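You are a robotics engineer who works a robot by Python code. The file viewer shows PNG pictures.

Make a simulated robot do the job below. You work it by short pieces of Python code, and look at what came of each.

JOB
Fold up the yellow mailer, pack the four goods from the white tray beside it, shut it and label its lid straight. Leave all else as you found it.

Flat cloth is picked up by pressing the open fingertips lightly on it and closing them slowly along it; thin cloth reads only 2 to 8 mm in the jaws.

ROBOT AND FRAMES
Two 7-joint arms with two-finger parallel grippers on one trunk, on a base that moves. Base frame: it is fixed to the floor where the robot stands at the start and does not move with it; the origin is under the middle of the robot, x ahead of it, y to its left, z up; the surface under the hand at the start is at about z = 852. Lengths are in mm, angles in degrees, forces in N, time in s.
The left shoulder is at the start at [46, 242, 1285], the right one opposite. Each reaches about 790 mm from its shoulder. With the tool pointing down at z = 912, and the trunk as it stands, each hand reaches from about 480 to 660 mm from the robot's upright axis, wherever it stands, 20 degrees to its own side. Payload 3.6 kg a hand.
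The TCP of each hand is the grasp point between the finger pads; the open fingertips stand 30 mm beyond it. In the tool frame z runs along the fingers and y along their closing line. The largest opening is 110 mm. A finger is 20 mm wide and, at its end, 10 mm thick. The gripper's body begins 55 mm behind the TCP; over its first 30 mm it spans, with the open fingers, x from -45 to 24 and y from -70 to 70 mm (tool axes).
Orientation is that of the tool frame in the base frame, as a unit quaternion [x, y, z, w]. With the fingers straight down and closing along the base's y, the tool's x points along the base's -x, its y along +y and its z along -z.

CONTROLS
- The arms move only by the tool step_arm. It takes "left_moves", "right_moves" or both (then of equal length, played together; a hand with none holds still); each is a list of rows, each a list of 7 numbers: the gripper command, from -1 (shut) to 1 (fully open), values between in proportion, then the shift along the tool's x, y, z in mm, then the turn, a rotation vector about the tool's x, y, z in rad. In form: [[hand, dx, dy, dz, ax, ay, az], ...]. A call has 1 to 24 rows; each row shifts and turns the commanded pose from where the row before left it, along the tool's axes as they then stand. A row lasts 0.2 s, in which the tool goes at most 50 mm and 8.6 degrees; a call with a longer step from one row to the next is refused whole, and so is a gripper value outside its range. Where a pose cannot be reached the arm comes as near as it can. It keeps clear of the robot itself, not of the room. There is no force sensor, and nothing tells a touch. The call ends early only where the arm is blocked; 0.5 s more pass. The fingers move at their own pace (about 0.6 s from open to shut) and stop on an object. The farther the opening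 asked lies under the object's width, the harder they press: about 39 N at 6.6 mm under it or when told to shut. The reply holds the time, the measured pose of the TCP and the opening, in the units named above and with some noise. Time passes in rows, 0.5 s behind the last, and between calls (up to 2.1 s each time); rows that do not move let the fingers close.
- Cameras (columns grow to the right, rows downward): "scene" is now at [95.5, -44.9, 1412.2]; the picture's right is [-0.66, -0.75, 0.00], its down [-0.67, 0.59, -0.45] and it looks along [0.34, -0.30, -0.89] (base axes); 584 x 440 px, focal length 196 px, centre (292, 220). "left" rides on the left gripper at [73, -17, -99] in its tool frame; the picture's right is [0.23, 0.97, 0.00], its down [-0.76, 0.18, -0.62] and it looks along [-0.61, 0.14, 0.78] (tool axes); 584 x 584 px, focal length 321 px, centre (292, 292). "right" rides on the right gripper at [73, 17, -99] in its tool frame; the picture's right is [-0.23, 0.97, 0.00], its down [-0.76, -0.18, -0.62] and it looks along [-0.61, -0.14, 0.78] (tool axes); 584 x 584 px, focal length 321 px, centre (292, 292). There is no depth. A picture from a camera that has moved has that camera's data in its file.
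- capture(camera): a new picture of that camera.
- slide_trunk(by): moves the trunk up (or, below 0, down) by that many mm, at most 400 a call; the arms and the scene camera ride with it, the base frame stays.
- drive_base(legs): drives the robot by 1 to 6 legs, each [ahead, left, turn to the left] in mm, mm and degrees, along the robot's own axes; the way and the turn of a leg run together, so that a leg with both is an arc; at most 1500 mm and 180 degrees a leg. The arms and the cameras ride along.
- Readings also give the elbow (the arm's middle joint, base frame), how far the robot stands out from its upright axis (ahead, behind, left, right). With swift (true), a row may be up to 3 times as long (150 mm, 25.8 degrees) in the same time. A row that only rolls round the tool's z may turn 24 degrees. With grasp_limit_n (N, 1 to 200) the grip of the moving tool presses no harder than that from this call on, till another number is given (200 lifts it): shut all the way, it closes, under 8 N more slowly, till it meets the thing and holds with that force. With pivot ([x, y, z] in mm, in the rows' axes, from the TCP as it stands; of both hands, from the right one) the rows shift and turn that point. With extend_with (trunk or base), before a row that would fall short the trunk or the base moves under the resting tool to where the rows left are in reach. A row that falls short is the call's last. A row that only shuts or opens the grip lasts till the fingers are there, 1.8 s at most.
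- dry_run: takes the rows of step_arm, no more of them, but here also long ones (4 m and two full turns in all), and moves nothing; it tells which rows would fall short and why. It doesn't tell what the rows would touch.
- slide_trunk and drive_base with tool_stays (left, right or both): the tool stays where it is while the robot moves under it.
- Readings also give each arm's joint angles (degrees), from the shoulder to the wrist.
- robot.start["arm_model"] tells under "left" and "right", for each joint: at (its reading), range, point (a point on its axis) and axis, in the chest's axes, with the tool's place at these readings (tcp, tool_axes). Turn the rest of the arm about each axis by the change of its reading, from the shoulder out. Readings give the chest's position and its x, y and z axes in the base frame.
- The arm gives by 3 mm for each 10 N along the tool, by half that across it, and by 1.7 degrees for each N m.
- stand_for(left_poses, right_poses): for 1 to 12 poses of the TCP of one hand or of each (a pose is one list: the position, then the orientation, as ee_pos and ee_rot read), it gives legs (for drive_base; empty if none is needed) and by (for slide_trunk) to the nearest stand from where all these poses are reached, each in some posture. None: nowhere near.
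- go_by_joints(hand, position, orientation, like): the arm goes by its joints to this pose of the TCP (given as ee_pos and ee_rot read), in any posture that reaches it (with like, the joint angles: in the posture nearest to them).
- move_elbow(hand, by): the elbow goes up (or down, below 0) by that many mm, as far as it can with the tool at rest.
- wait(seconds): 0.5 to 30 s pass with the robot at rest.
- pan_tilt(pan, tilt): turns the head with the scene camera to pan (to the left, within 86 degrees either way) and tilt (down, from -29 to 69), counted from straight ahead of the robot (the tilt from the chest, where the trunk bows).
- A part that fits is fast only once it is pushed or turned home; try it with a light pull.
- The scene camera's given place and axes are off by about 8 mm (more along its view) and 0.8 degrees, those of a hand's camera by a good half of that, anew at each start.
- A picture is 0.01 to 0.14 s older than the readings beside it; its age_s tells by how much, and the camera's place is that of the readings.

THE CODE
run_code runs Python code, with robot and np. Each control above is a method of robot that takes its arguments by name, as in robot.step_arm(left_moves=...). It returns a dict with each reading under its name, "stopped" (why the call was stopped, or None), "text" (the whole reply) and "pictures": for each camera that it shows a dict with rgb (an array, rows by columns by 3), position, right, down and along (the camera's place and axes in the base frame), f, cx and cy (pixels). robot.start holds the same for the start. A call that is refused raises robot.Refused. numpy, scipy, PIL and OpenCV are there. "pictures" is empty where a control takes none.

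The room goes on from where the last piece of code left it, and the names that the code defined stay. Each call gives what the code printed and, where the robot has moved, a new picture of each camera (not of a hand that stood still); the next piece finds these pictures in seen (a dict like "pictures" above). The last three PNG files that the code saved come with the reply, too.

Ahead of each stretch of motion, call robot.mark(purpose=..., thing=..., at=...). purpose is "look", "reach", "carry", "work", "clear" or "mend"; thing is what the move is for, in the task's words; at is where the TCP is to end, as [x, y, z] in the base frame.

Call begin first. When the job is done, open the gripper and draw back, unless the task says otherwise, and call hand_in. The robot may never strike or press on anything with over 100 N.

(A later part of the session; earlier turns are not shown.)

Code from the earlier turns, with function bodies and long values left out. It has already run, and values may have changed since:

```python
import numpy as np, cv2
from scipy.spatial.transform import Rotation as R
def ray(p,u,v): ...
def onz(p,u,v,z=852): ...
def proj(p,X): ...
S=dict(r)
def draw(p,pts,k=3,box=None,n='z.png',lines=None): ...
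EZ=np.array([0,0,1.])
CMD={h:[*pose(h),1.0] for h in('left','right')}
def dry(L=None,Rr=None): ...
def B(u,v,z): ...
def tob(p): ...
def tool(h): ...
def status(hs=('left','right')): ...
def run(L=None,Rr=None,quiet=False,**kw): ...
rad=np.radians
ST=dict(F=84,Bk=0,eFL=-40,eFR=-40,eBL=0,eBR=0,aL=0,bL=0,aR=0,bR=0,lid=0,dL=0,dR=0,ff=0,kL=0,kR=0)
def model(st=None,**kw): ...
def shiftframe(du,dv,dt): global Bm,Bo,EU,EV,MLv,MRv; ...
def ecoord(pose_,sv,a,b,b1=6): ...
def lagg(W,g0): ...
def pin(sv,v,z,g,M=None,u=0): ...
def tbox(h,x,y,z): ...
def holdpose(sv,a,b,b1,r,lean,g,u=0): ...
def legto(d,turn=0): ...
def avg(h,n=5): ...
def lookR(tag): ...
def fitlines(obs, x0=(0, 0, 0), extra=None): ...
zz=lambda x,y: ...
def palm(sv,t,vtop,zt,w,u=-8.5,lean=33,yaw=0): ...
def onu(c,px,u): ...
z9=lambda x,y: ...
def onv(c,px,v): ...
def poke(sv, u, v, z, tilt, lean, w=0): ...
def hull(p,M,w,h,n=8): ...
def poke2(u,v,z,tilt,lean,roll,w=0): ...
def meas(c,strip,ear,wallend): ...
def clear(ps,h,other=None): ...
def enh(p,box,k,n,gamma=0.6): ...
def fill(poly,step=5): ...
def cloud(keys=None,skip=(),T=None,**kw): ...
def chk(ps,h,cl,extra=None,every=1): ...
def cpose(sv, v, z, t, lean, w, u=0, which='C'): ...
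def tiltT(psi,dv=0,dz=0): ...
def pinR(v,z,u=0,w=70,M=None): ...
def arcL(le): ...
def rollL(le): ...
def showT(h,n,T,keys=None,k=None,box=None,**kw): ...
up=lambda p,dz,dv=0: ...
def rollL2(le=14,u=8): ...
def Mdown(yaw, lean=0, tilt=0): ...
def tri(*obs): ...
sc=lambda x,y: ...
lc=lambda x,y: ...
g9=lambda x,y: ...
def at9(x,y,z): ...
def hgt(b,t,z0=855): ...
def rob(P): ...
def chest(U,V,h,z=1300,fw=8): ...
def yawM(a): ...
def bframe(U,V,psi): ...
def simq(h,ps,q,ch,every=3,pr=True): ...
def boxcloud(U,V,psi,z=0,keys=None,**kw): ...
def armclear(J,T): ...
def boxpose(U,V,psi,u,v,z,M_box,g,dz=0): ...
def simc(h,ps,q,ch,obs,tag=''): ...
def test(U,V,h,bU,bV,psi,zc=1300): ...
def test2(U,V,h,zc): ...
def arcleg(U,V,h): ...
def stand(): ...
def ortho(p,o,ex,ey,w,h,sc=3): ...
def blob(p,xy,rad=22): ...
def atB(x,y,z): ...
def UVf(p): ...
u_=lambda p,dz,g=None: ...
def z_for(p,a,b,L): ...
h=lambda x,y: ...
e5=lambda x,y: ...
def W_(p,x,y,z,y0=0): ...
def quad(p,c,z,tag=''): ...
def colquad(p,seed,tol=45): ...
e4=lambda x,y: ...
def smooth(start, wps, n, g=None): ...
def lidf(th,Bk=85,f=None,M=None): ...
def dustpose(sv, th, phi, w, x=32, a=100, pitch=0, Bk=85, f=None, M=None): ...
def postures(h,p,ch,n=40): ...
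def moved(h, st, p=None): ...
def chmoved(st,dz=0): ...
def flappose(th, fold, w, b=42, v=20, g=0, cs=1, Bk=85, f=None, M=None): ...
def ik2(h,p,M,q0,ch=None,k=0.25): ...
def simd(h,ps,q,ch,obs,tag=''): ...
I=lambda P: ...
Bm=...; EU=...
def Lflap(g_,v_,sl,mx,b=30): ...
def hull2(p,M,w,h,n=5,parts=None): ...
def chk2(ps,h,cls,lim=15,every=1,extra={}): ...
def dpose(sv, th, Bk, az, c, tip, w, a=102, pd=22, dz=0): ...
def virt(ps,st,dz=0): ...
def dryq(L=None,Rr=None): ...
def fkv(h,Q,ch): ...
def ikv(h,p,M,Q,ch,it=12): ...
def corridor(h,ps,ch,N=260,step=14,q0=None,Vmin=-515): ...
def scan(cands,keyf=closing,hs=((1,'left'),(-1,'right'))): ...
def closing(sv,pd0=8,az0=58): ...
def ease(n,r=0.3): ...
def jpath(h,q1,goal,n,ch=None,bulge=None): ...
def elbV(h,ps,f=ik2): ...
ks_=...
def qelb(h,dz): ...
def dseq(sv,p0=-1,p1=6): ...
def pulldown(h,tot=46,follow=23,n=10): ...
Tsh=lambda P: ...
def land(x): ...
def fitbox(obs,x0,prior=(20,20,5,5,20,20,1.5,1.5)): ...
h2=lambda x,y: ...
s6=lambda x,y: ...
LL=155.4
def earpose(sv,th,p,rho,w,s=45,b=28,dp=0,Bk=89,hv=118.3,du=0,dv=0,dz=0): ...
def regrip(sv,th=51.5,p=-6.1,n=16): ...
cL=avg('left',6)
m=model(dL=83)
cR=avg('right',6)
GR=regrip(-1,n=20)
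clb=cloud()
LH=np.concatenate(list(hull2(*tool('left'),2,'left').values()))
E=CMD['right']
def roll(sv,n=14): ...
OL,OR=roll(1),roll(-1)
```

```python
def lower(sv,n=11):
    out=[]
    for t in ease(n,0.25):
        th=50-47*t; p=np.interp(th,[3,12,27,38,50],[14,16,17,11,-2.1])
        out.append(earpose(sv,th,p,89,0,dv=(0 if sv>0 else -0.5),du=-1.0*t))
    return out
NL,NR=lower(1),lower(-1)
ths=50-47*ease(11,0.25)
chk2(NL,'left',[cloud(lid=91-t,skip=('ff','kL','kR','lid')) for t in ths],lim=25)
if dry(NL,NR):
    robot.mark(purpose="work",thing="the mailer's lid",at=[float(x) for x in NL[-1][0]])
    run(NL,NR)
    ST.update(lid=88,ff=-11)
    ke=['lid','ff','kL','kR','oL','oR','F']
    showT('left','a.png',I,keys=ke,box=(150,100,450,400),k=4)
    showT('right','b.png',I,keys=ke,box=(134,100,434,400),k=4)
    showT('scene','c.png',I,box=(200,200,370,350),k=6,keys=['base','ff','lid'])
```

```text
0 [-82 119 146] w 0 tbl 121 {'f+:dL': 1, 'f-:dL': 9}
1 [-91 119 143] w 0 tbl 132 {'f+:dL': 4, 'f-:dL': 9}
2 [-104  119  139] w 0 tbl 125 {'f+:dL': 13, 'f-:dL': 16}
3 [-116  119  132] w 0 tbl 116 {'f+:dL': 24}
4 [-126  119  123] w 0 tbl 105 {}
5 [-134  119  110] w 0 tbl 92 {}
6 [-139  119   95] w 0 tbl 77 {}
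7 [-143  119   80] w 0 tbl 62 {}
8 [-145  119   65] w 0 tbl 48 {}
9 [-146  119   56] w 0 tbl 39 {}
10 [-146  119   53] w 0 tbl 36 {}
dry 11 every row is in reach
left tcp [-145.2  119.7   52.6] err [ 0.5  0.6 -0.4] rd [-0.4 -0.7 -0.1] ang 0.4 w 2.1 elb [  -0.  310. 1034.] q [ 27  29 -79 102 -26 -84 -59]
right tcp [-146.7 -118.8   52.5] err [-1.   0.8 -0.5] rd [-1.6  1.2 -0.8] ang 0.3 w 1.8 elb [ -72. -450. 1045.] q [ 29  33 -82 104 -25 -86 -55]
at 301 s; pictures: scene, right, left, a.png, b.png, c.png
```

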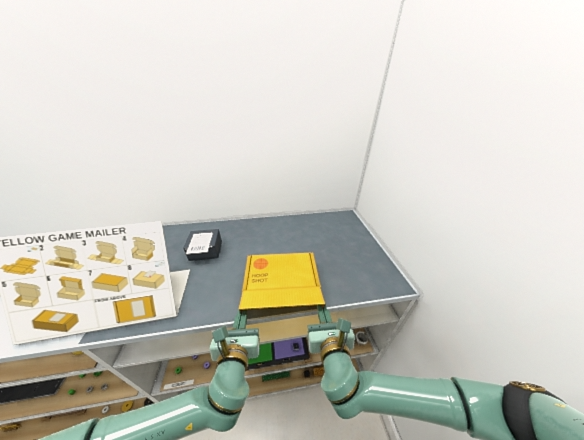

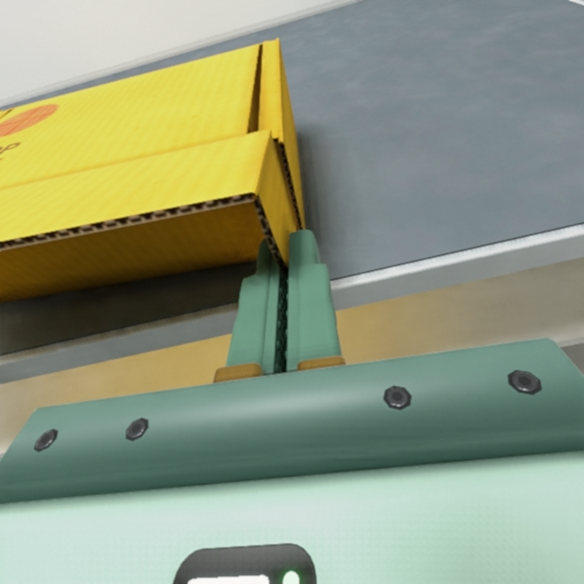

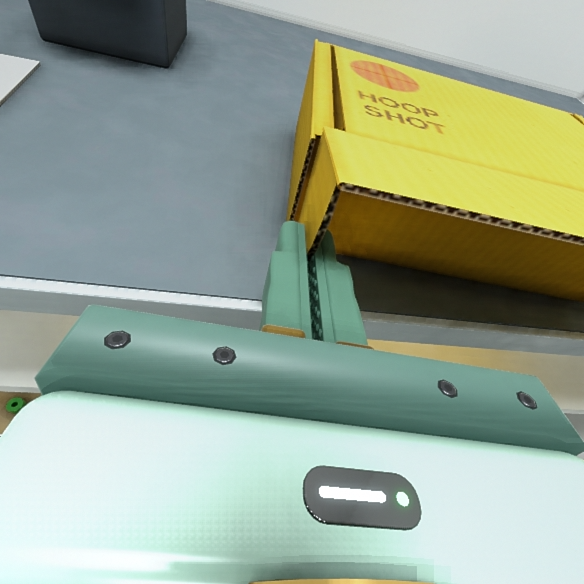

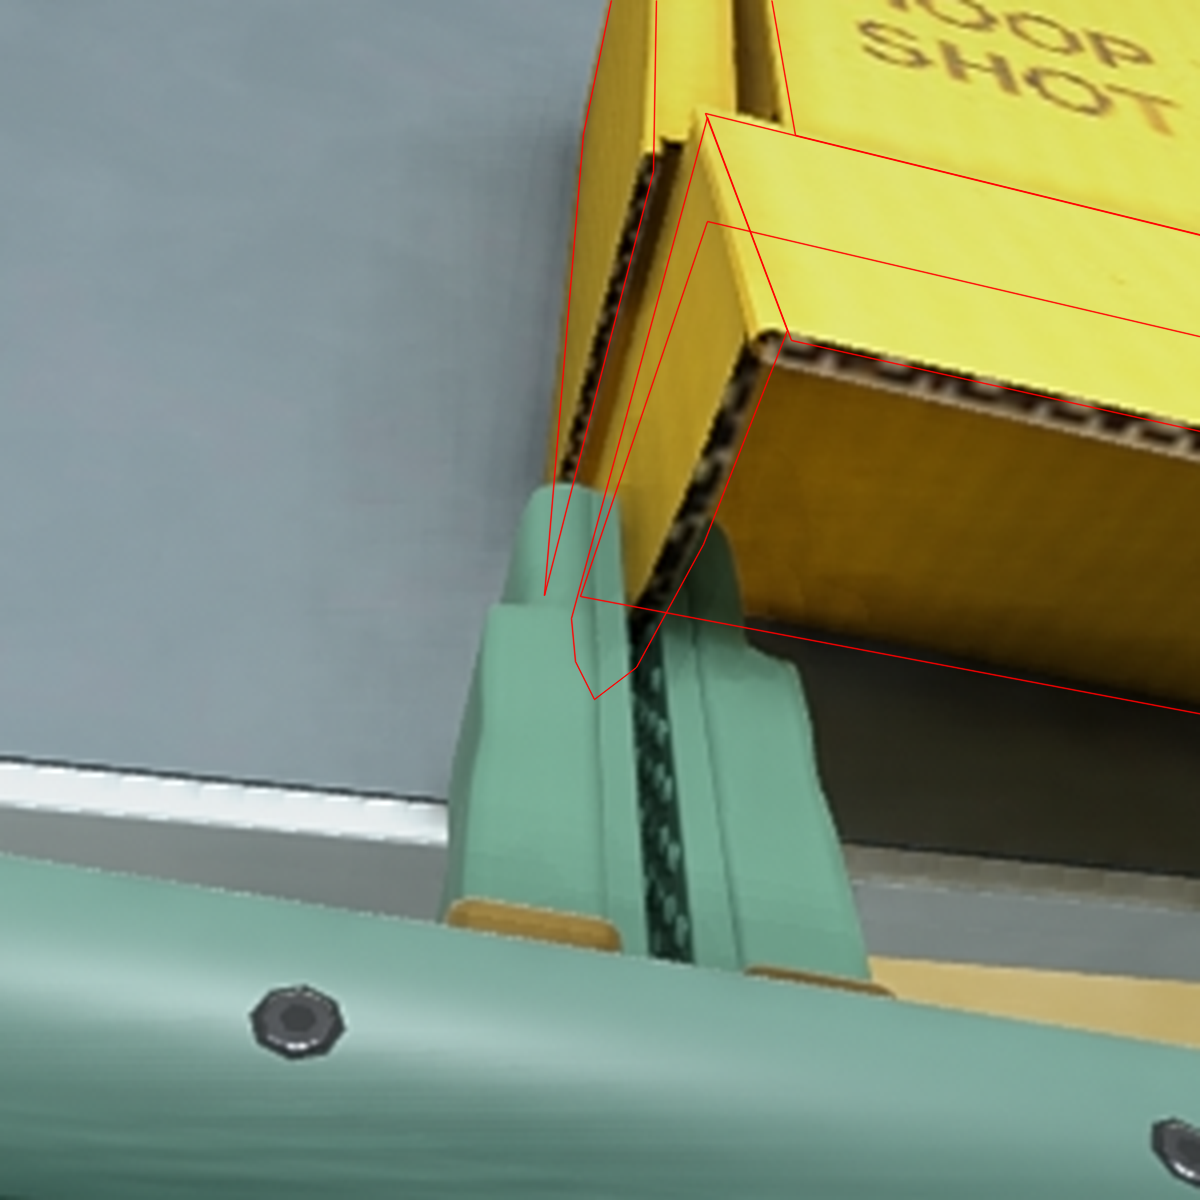

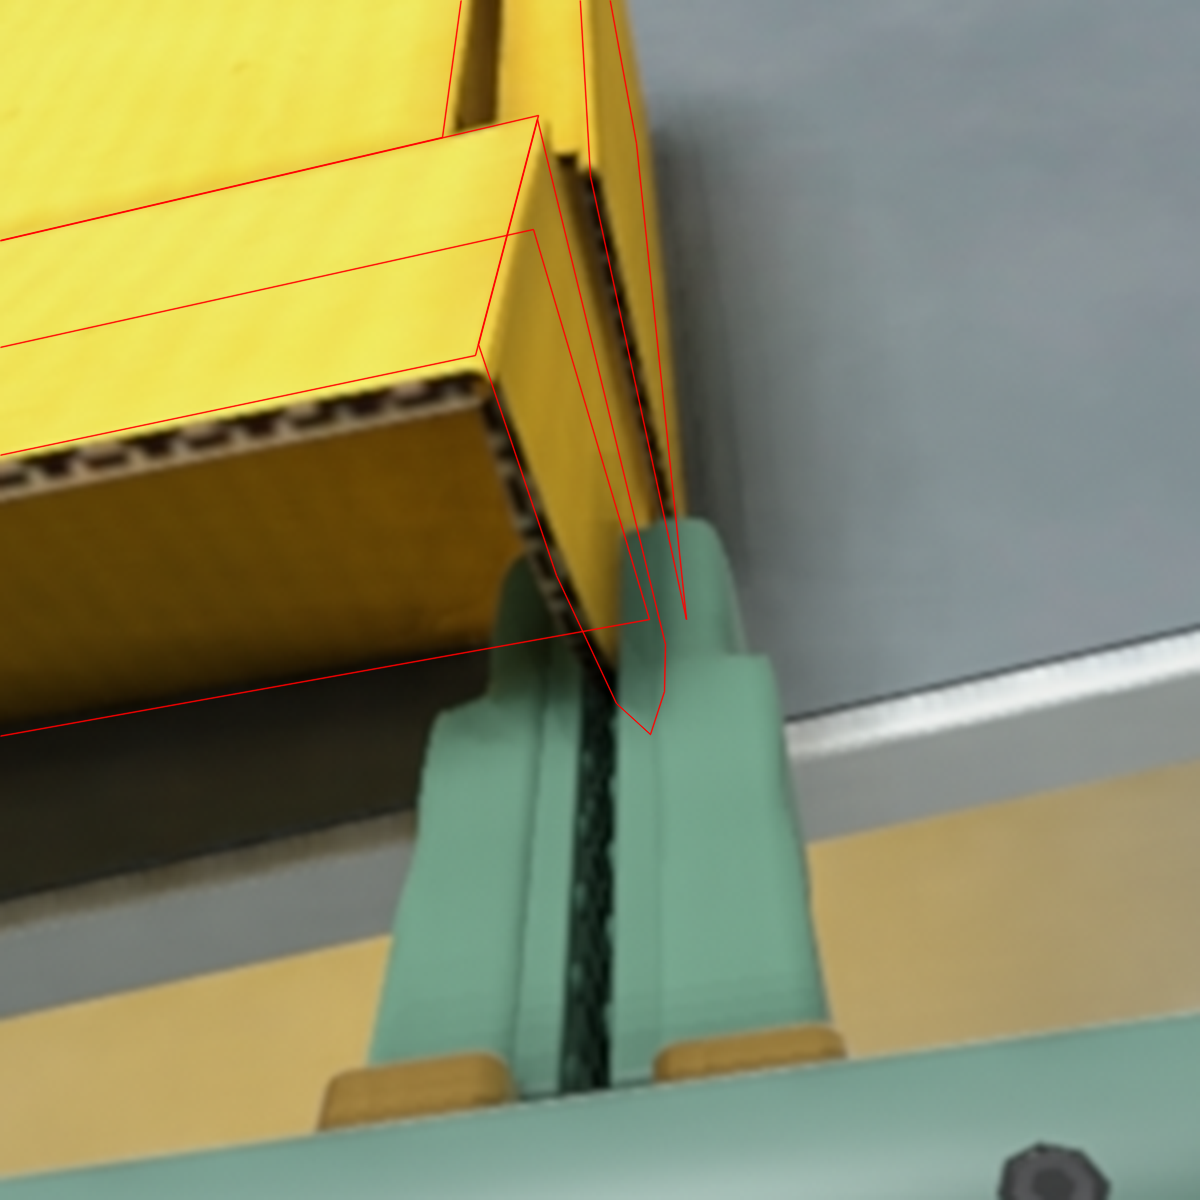

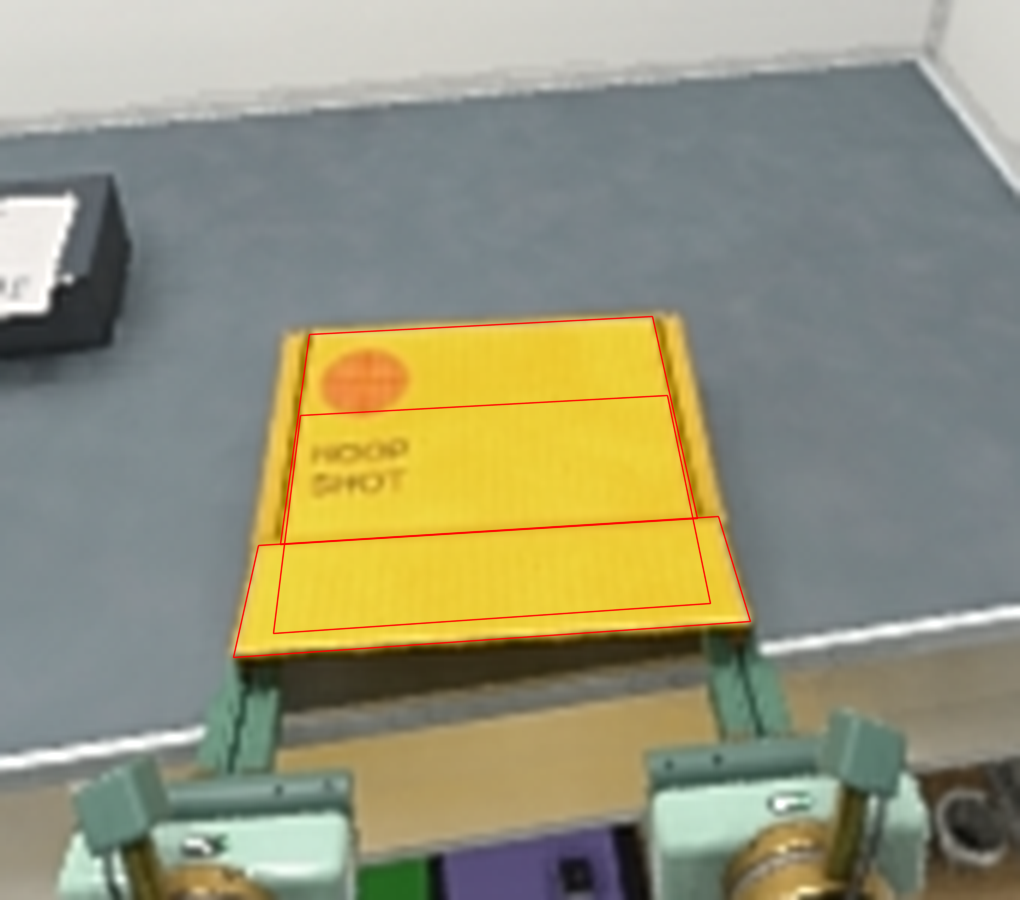

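```python
cL,cR=avg('left',8),avg('right',8)
enh(cL,(270,110,370,260),8,'a.png',0.75); enh(cR,(235,115,335,265),8,'b.png',0.75)
enh(cL,(270,25,370,125),8,'c.png',0.9)
for h_ in('left','right'):
    ts=[tool(h_) for i in range(6)]; p=np.mean([t[0] for t in ts],0); M=R.from_matrix([t[1] for t in ts]).mean().as_matrix()
    print(h_,tob(p).round(1),(Bm.T@M).T.round(3).tolist())
```

```text
left [-145.2  119.7   52.6] [[0.243, -0.011, 0.97], [-0.006, -1.0, -0.01], [0.97, -0.004, -0.243]]
right [-146.7 -118.8   52.5] [[0.239, 0.016, 0.971], [0.001, -1.0, 0.016], [0.971, -0.003, -0.239]]
at 301 s; pictures: a.png, b.png, c.png
```

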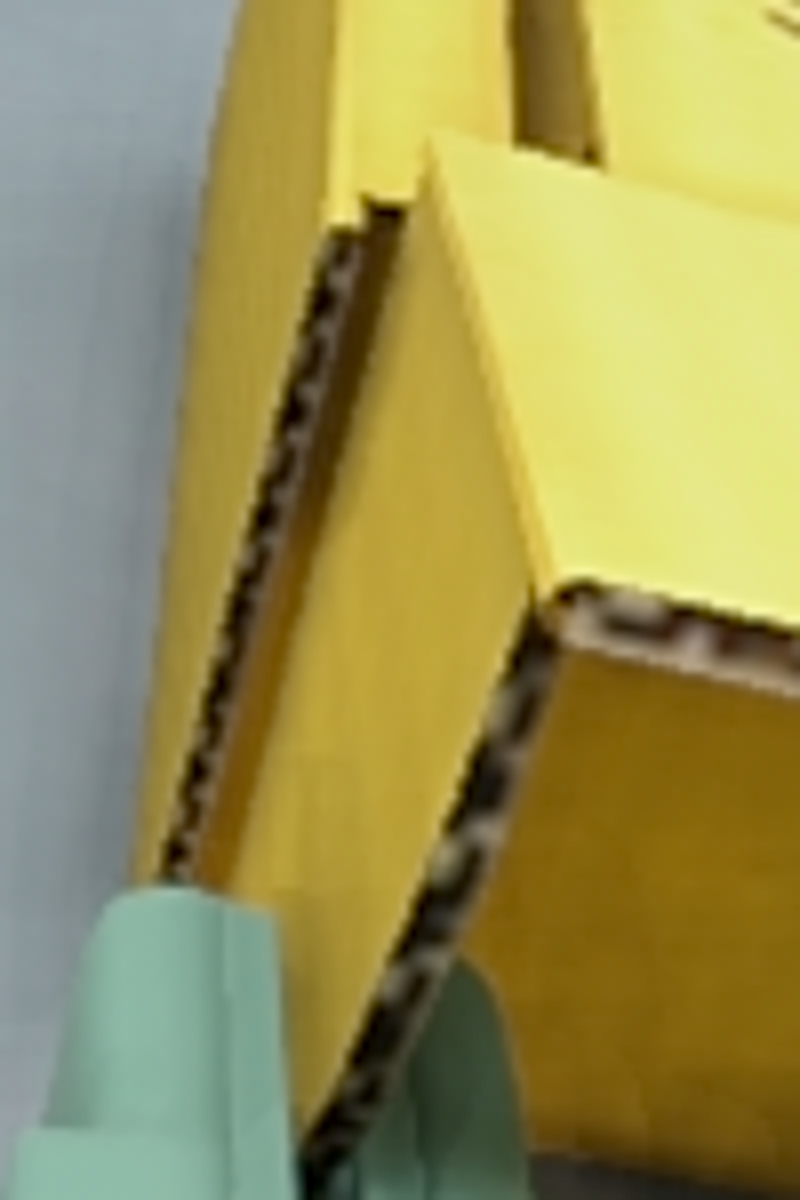

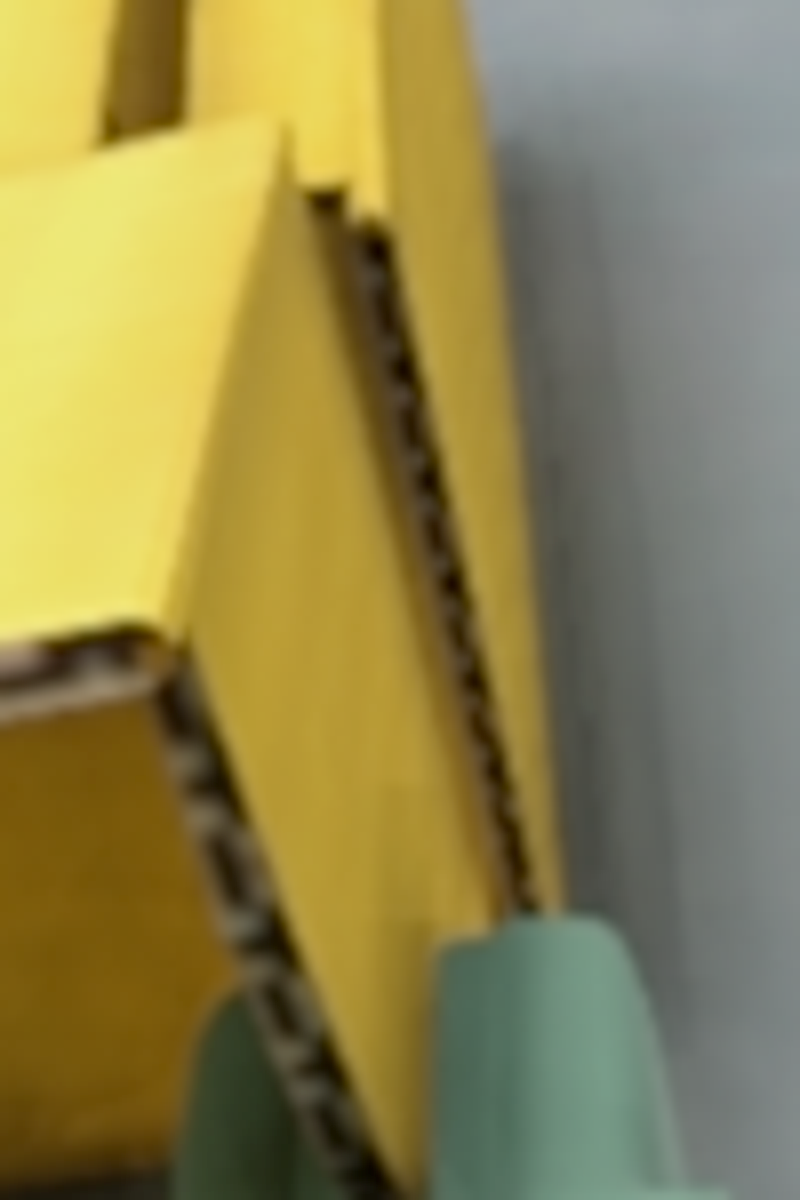

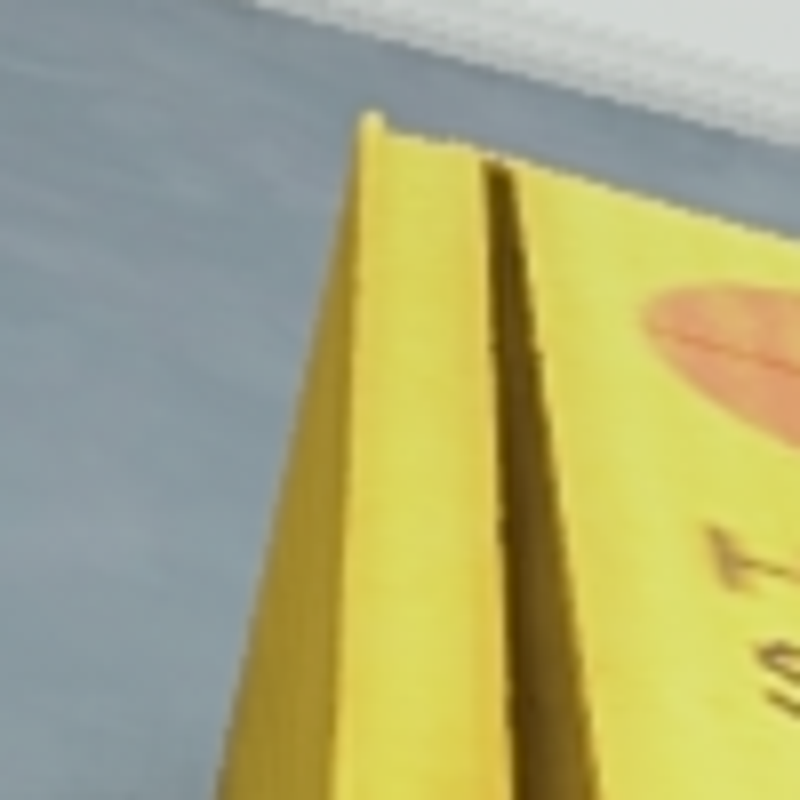

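```python
def onpl(c,px,P0,nrm):
    d=ray(c,*px); o=np.array(c['position']); return o+d*((P0-o)@nrm)/(d@nrm)
zl=lambda x,y:(270+x/8,110+y/8); zr=lambda x,y:(235+x/8,115+y/8)
for h_,c,z_,wi,wo,ee in(('left',cL,zl,[(362,235),(195,880)],[(325,235),(160,880)],[(403,215),(232,890)]),('right',cR,zr,[(355,235),(510,910)],[(390,230),(543,910)],[(305,200),(420,590),(495,920)])):
    p,M=tool(h_)
    print(h_,'wall inner',[tob(onpl(c,z_(*x),B(-77.7,0,0),EU)).round(1) for x in wi],'outer',[tob(onpl(c,z_(*x),B(-77.7,0,0),EU)).round(1) for x in wo])
    # ear's rear edge: b = 2 + 4*s/67 ; fingertips at b=28 -> tool z = 58 - b
    o=[]
    for x in ee:
        P=onpl(c,z_(*x),p+54*M[:,2],M[:,2]); s=45-(M.T@(P-p))[0]; P=onpl(c,z_(*x),p+(56-4*s/67)*M[:,2],M[:,2]); o.append((tob(P).round(1),(M.T@(P-p)).round(1)))
    print('   ear',o)
# floor line of the front wall, from each hand camera
for c,pts in((cL,[(150+750/4,100+620/4),(150+1190/4,100+705/4)]),(cR,[(134+480/4,100+640/4),(134+10/4,100+722/4)])):
    print([tob(onz(c,*x,852.2)).round(1) for x in pts])
```

```text
left wall inner [array([-77.7, 122.1,  76.5]), array([-77.7, 121.2,  26.1])] outer [array([-77.7, 124.3,  76. ]), array([-77.7, 123.8,  25.4])]
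   ear [(array([-80.8, 120.5,  79.7]), array([41.9, -1.5, 55.8])), (array([-93.7, 120.8,  39. ]), array([-0.7, -1.3, 53.3]))]
right wall inner [array([ -77.7, -121.6,   74.8]), array([ -77.7, -121. ,   23.2])] outer [array([ -77.7, -123.6,   74.6]), array([ -77.7, -123.4,   22.6])]
   ear [(array([ -82.5, -119.8,   79.8]), array([41.8,  1.5, 55.8])), (array([ -89.1, -121.4,   58.7]), array([19.7,  2.8, 54.5])), (array([ -95.5, -121.7,   38. ]), array([-1.9,  2.7, 53.2]))]
[array([-73.4,  85.1,   0. ]), array([-73.7,   1.9,   0. ])]
[array([-73.2, -86.7,   0. ]), array([-72.6,  -1.5,   0. ])]
at 301 s; pictures: none, as the robot has not moved
```

```python
def ep(sv,th,p,rho,w=0,**k):
    k.setdefault('du',-1.0); k.setdefault('dv',0 if sv>0 else -0.5)
    return earpose(sv,th,p,rho,w,**k)
def edge(th,p,du=-1.0):
    C=np.array([77.7+du-LL*np.cos(rad(th)),74.5+LL*np.sin(rad(th))]); s=np.linspace(0,67,68); b=2+4*s/67
    u=C[0]-b*np.cos(rad(p))-s*np.sin(rad(p)); z=C[1]+b*np.sin(rad(p))-s*np.cos(rad(p))
    return round(float(np.interp(-75,-z,u)),1),(round(u[-1],1),round(z[-1],1))
seq=[(5.5,13.5),(10,12),(15,9.5),(19,6.5),(20.5,4.5),(21,3.2)]
print([edge(*s) for s in seq])
UL=[ep(1,t,p,88.8) for t,p in seq]; UR=[ep(-1,t,p,89) for t,p in seq]
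if dry(UL,UR):
    robot.mark(purpose="work",thing="the mailer's lock ears, into their slots",at=[float(x) for x in UL[-1][0]])
    run(UL,UR)
    ST.update(lid=70,ff=17.8)
    showT('scene','c.png',I,box=(200,200,370,350),k=6,keys=['base','ff','lid','oL','oR'])
    cL,cR=avg('left',8),avg('right',8)
    m=model(); draw(cL,[],k=5,box=(220,80,420,300),n='a.png',lines=[m['oL'],m['F']]); draw(cR,[],k=5,box=(170,80,370,300),n='b.png',lines=[m['oR'],m['F']])
```

```text
[(-84.4, (np.float64(-99.5), np.float64(25.6))), (-85.7, (np.float64(-96.1), np.float64(37.2))), (-84.6, (np.float64(-90.4), np.float64(49.6))), (-81.0, (np.float64(-83.8), np.float64(59.2))), (-78.4, (np.float64(-80.1), np.float64(62.6))), (-76.8, (np.float64(-78.1), np.float64(63.6)))]
dry 6 every row is in reach
left tcp [-128.6  119.9   88.9] err [0.2 0.6 0.4] rd [ 1.   0.7 -0.2] ang 0.6 w 2.1 elb [   9.  305. 1034.] q [ 28  29 -79 101 -36 -85 -55]
right tcp [-129.2 -117.6   88.3] err [-0.4  2.  -0.2] rd [-1.3  0.4 -1.3] ang 0.5 w 1.8 elb [ -70. -446. 1047.] q [ 30  33 -82 102 -34 -87 -51]
at 303 s; pictures: scene, right, left, c.png, a.png, b.png
```

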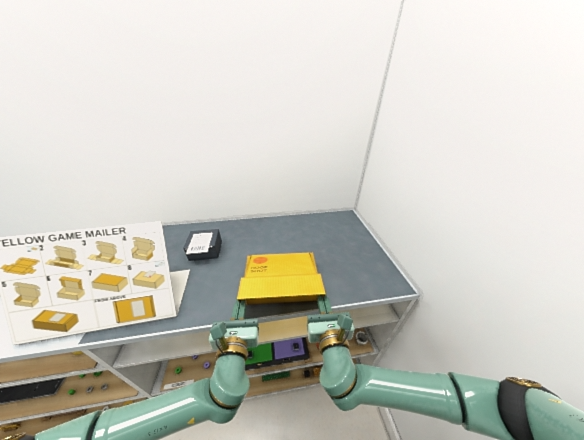

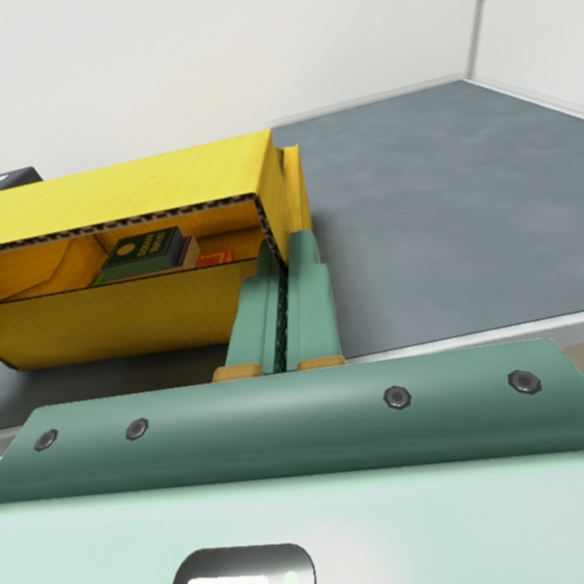

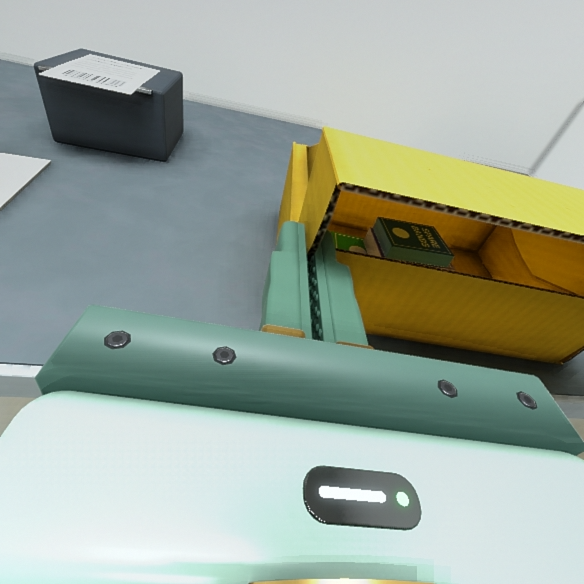

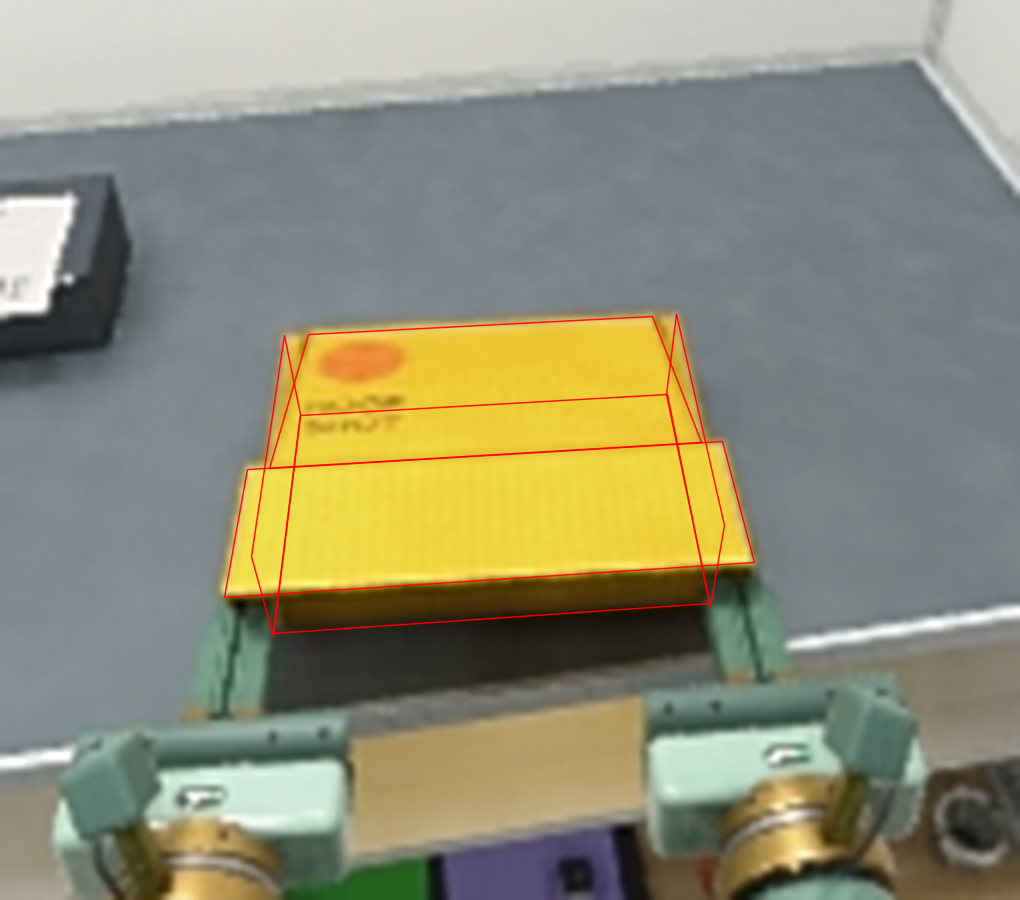

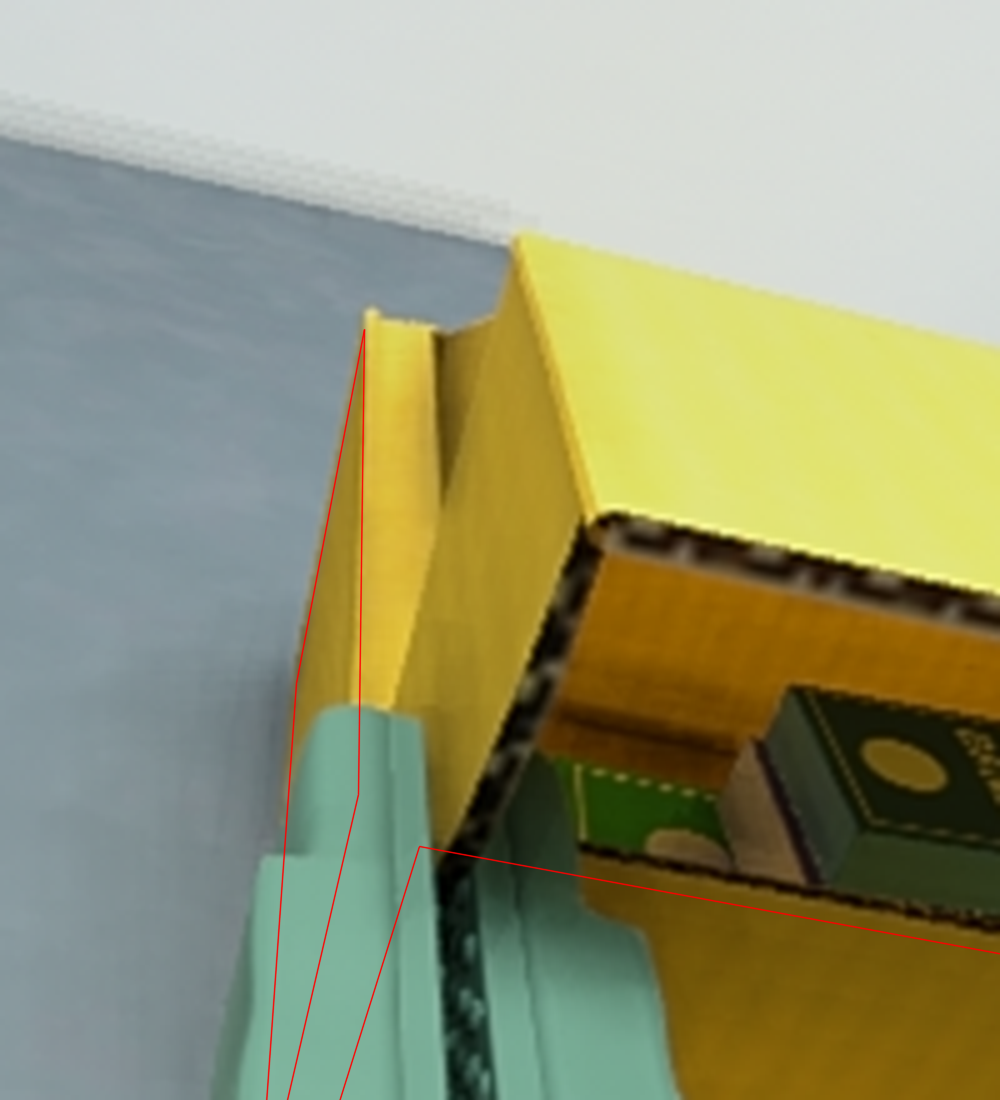

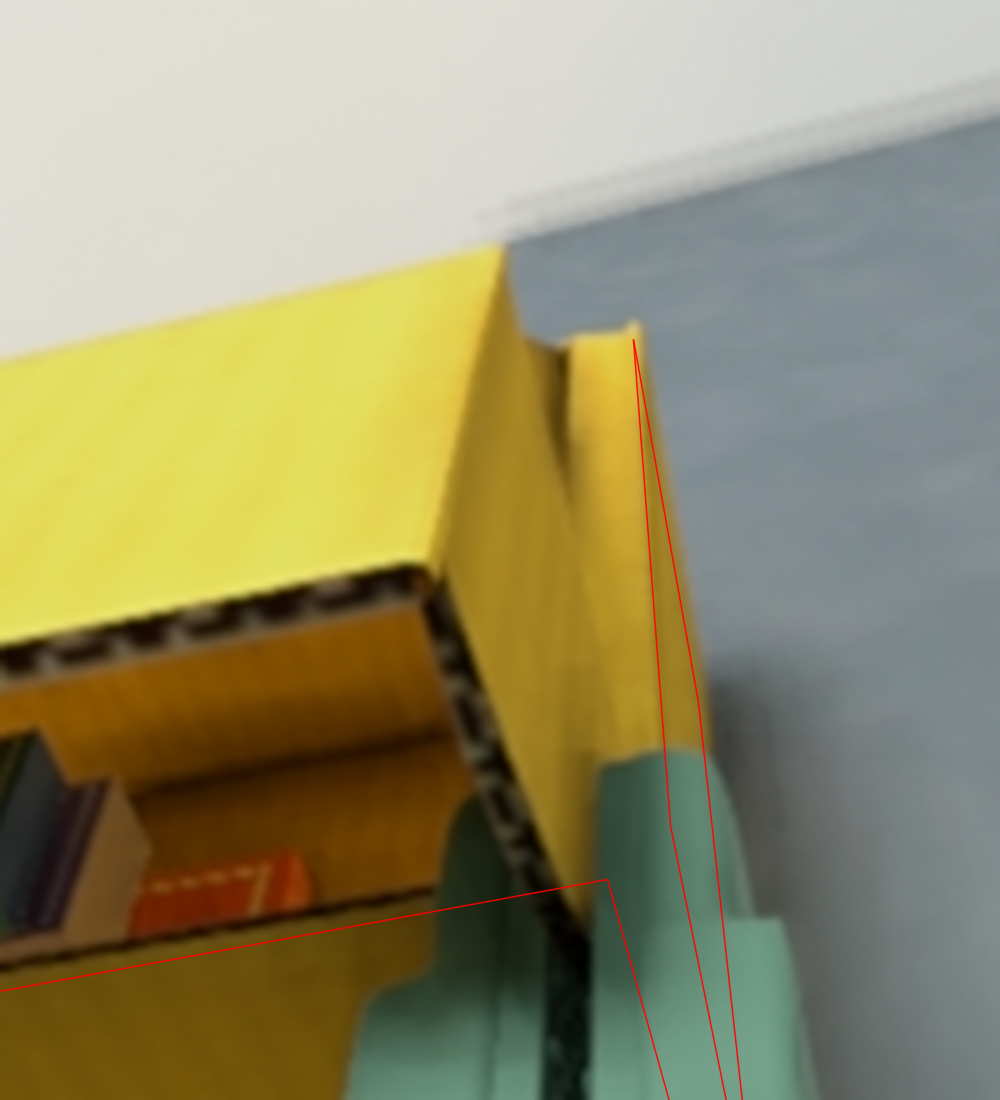

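```python
def pfor(th,ue):
    from scipy.optimize import brentq
    return brentq(lambda p:np.interp(-75,-(74.5+LL*np.sin(rad(th))+(2+4*np.linspace(0,67,68)/67)*np.sin(rad(p))-np.linspace(0,67,68)*np.cos(rad(p))),76.7-LL*np.cos(rad(th))-(2+4*np.linspace(0,67,68)/67)*np.cos(rad(p))-np.linspace(0,67,68)*np.sin(rad(p)))-ue,-40,30)
seq=[(21,pfor(21,-75.3),0),(20.8,pfor(20.8,-75.1),.6),(20.4,pfor(20.4,-74.8),1),(18.5,pfor(18.5,-73.2),1),(16,pfor(16,-71.6),1),(13.3,pfor(13.3,-71.2),.85),(11,-12.5,.7),(10,-13.2,.6)]
for t,p,k in seq: print(t,round(p,1),edge(t,p))
UL=[ep(1,t,p,88.8+k*3.0) for t,p,k in seq]; UR=[ep(-1,t,p,89+k*3.1) for t,p,k in seq]
chk2(UL[-3:],'left',{k:v+3.5*EU for k,v in cloud(keys=['F','oL']).items()},lim=25)
if dry(UL,UR):
    run(UL,UR)
    shiftframe(0,0,0); ST.update(lid=81,ff=23.2)
    showT('scene','c.png',I,box=(200,200,370,350),k=6,keys=['base','ff','lid'])
    cL,cR=avg('left',8),avg('right',8)
    enh(cL,(240,80,400,280),6,'a.png',0.8); enh(cR,(190,85,350,285),6,'b.png',0.8)
```

```text
21 1.7 (-75.3, (np.float64(-76.3), np.float64(63.4)))
20.8 1.3 (-75.1, (np.float64(-76.1), np.float64(62.8)))
20.4 0.7 (-74.8, (np.float64(-75.7), np.float64(61.7)))
18.5 -2.8 (-73.2, (np.float64(-73.4), np.float64(56.6)))
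16 -7.6 (-71.6, (np.float64(-69.8), np.float64(50.1)))
13.3 -12.0 (-71.2, (np.float64(-66.4), np.float64(43.5)))
11 -12.5 (-73.2, (np.float64(-67.2), np.float64(37.4)))
10 -13.2 (-73.8, (np.float64(-66.9), np.float64(34.9)))
0 [-122  117   54] w 0 tbl 41 {'f+:F': 13, 'f-:F': 13, 'f-:oL': 16, 'f+:oL': 17}
1 [-123  118   48] w 0 tbl 35 {'f+:F': 15, 'f-:F': 15, 'f-:oL': 17, 'f+:oL': 18}
2 [-123  118   44] w 0 tbl 31 {'f+:F': 15, 'f-:F': 15, 'f+:oL': 17, 'f-:oL': 17}
dry 8 every row is in reach
left tcp [-122.   119.3   43.2] err [ 0.5  1.5 -1.2] rd [ 0.1  0.7 -0.5] ang 0.1 w 2.1 elb [  -3.  256. 1014.] q [ 26  19 -81  73 -58 -91 -28]
right tcp [-122.  -118.1   44.2] err [ 0.5 -0.  -0.2] rd [ 0.3  0.2 -0.5] ang 0.3 w 1.8 elb [ -69. -395. 1024.] q [ 27  23 -83  75 -56 -92 -25]
at 305 s; pictures: scene, right, left, c.png, a.png, b.png
```

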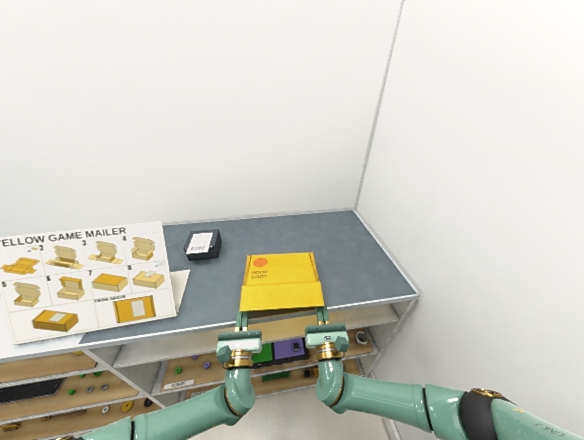

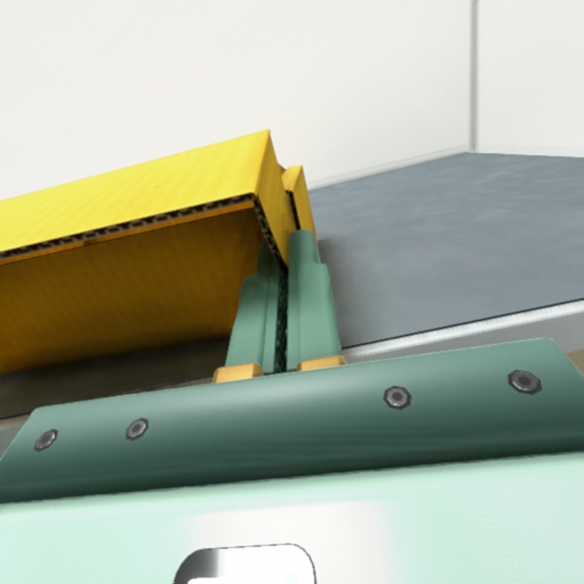

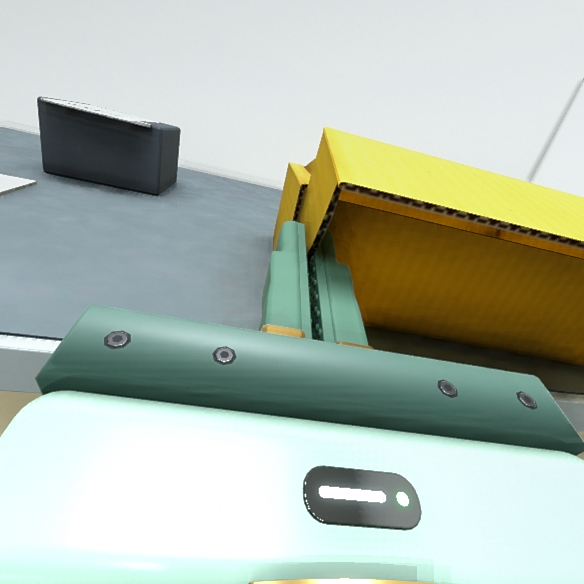

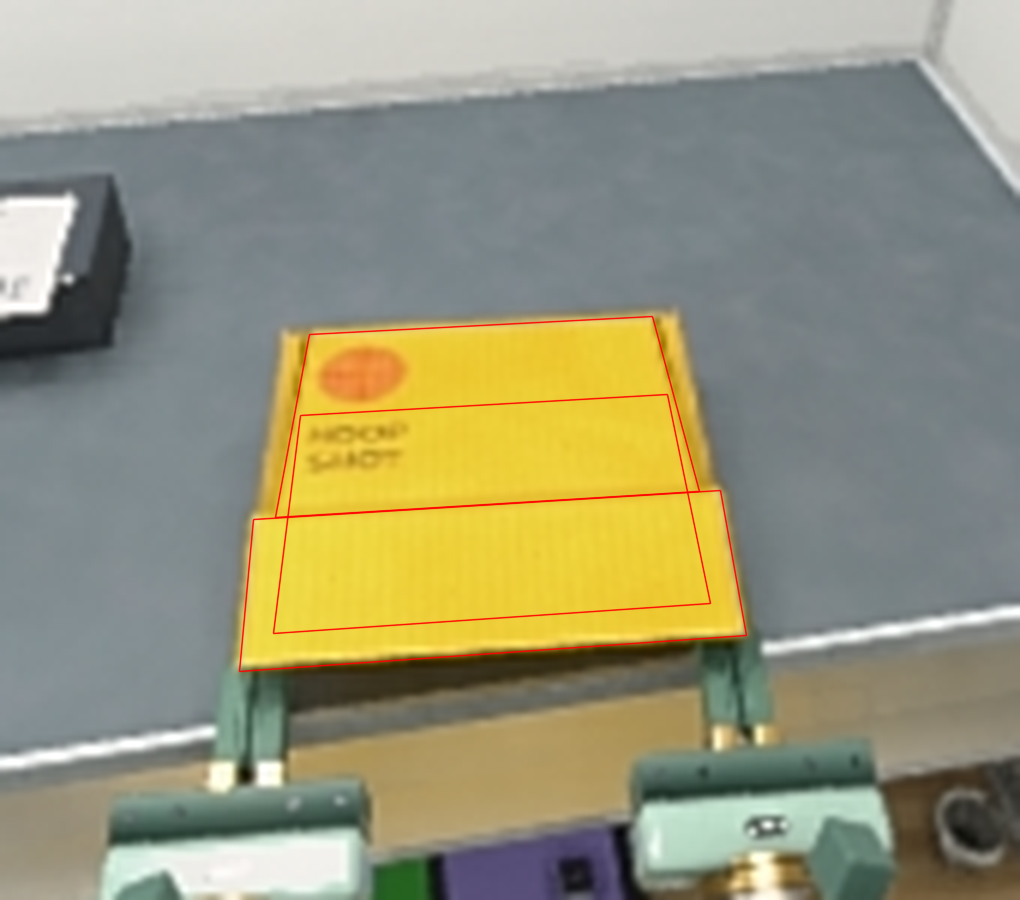

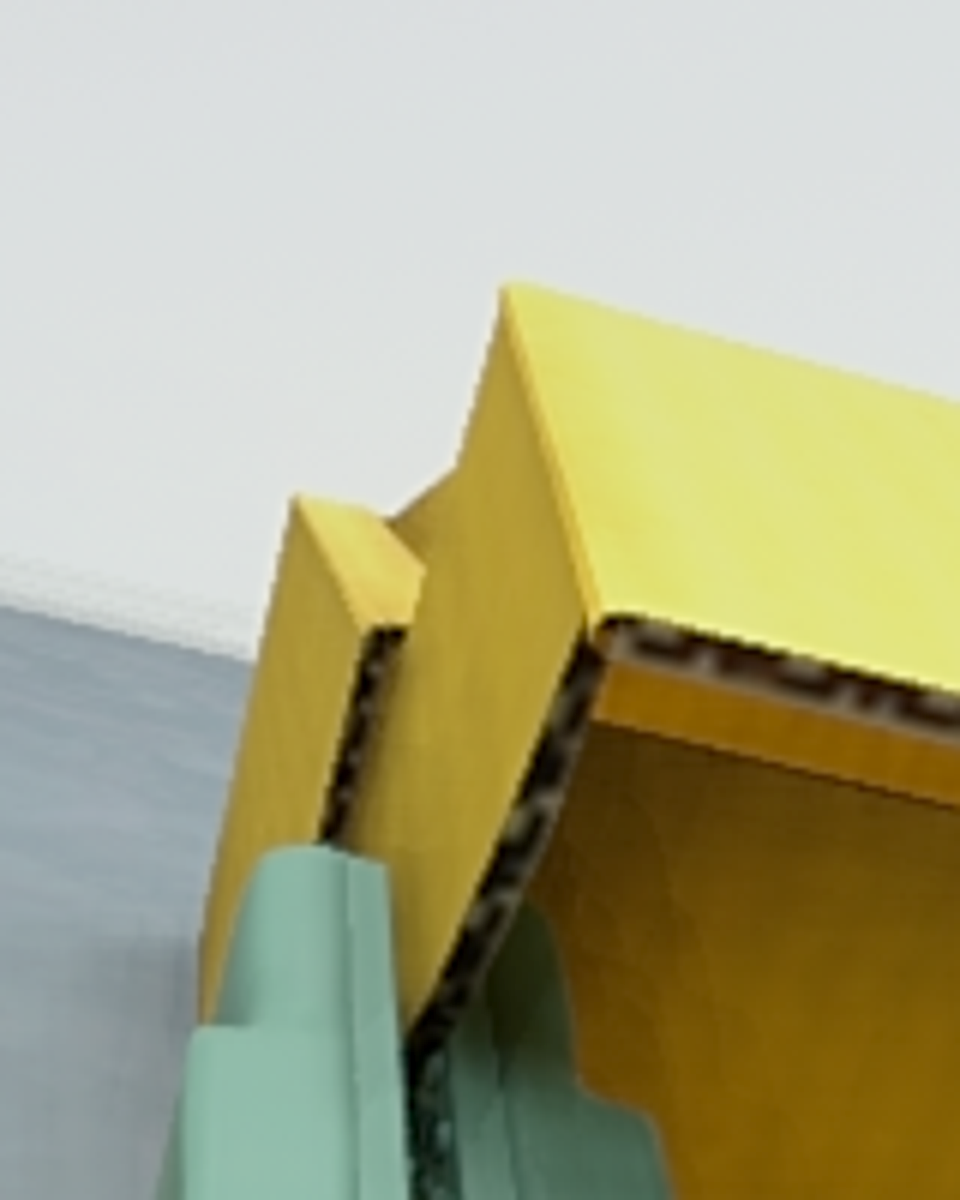

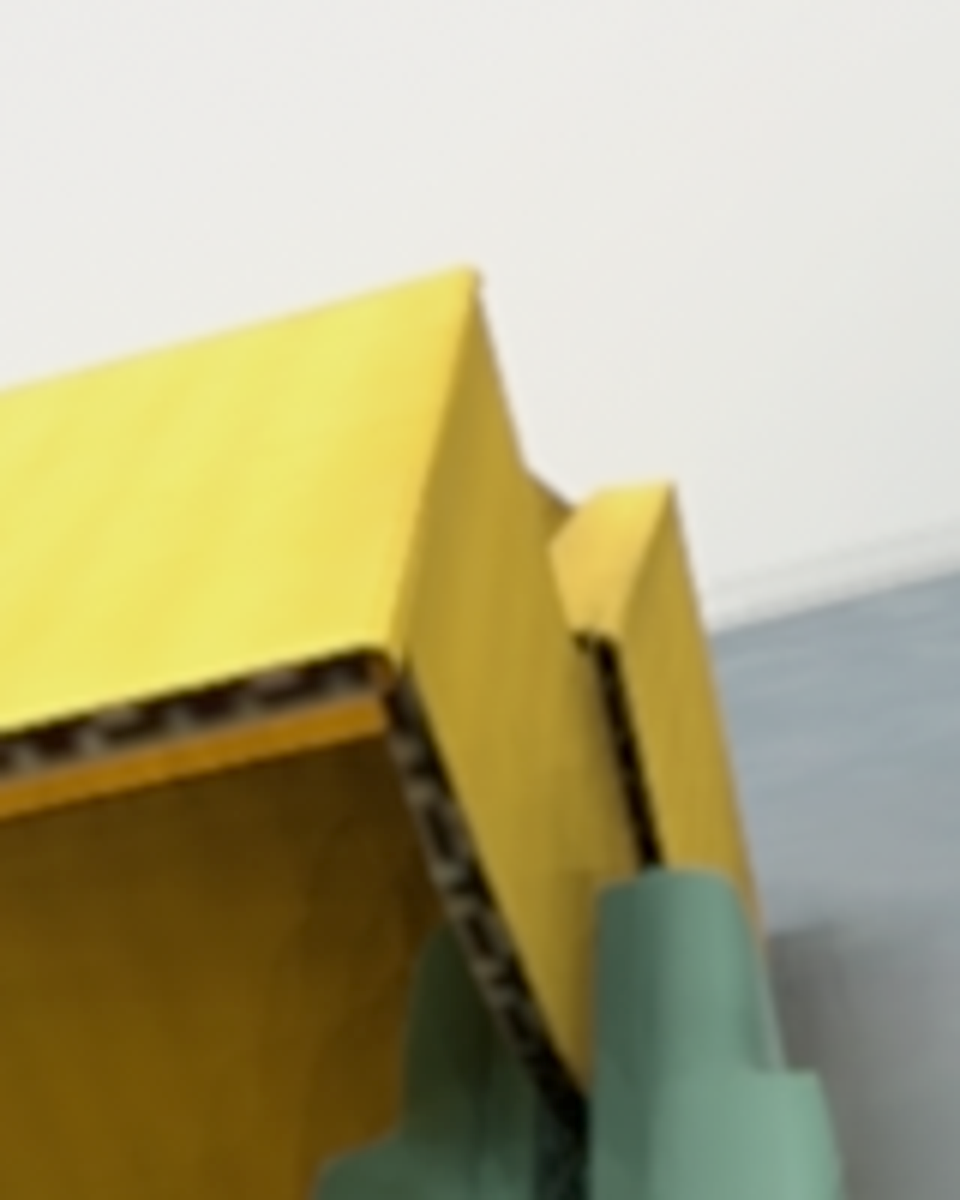

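```python
for c,f_,b_ in((cL,(240+372/6,80+628/6),(240+297/6,80+497/6)),(cR,(190+608/6,85+640/6),(190+672/6,85+483/6))):
    print('front top',tob(onpl(c,f_,B(-74.2,0,0),EU)).round(1),'back top',tob(onpl(c,b_,B(81.2,0,0),EU)).round(1))
T35=lambda P:np.array(P)+3.5*EU
m=model()
for c,n_,bx in((cL,'a.png',(260,150,584,400)),(cR,'b.png',(0,150,324,400))):
    c2=dict(c); c2['rgb']=(255*(c['rgb']/255)**0.55).astype(np.uint8)
    draw(c2,[],k=3.5,box=bx,n=n_,lines=[T35(m[k]) for k in('F','oL','oR')])
```

```text
front top [-74.2 124.1  74. ] back top [ 81.2 123.1  74. ]
front top [ -74.2 -123.    74.2] back top [  81.2 -124.4   74.3]
at 305 s; pictures: a.png, b.png
```

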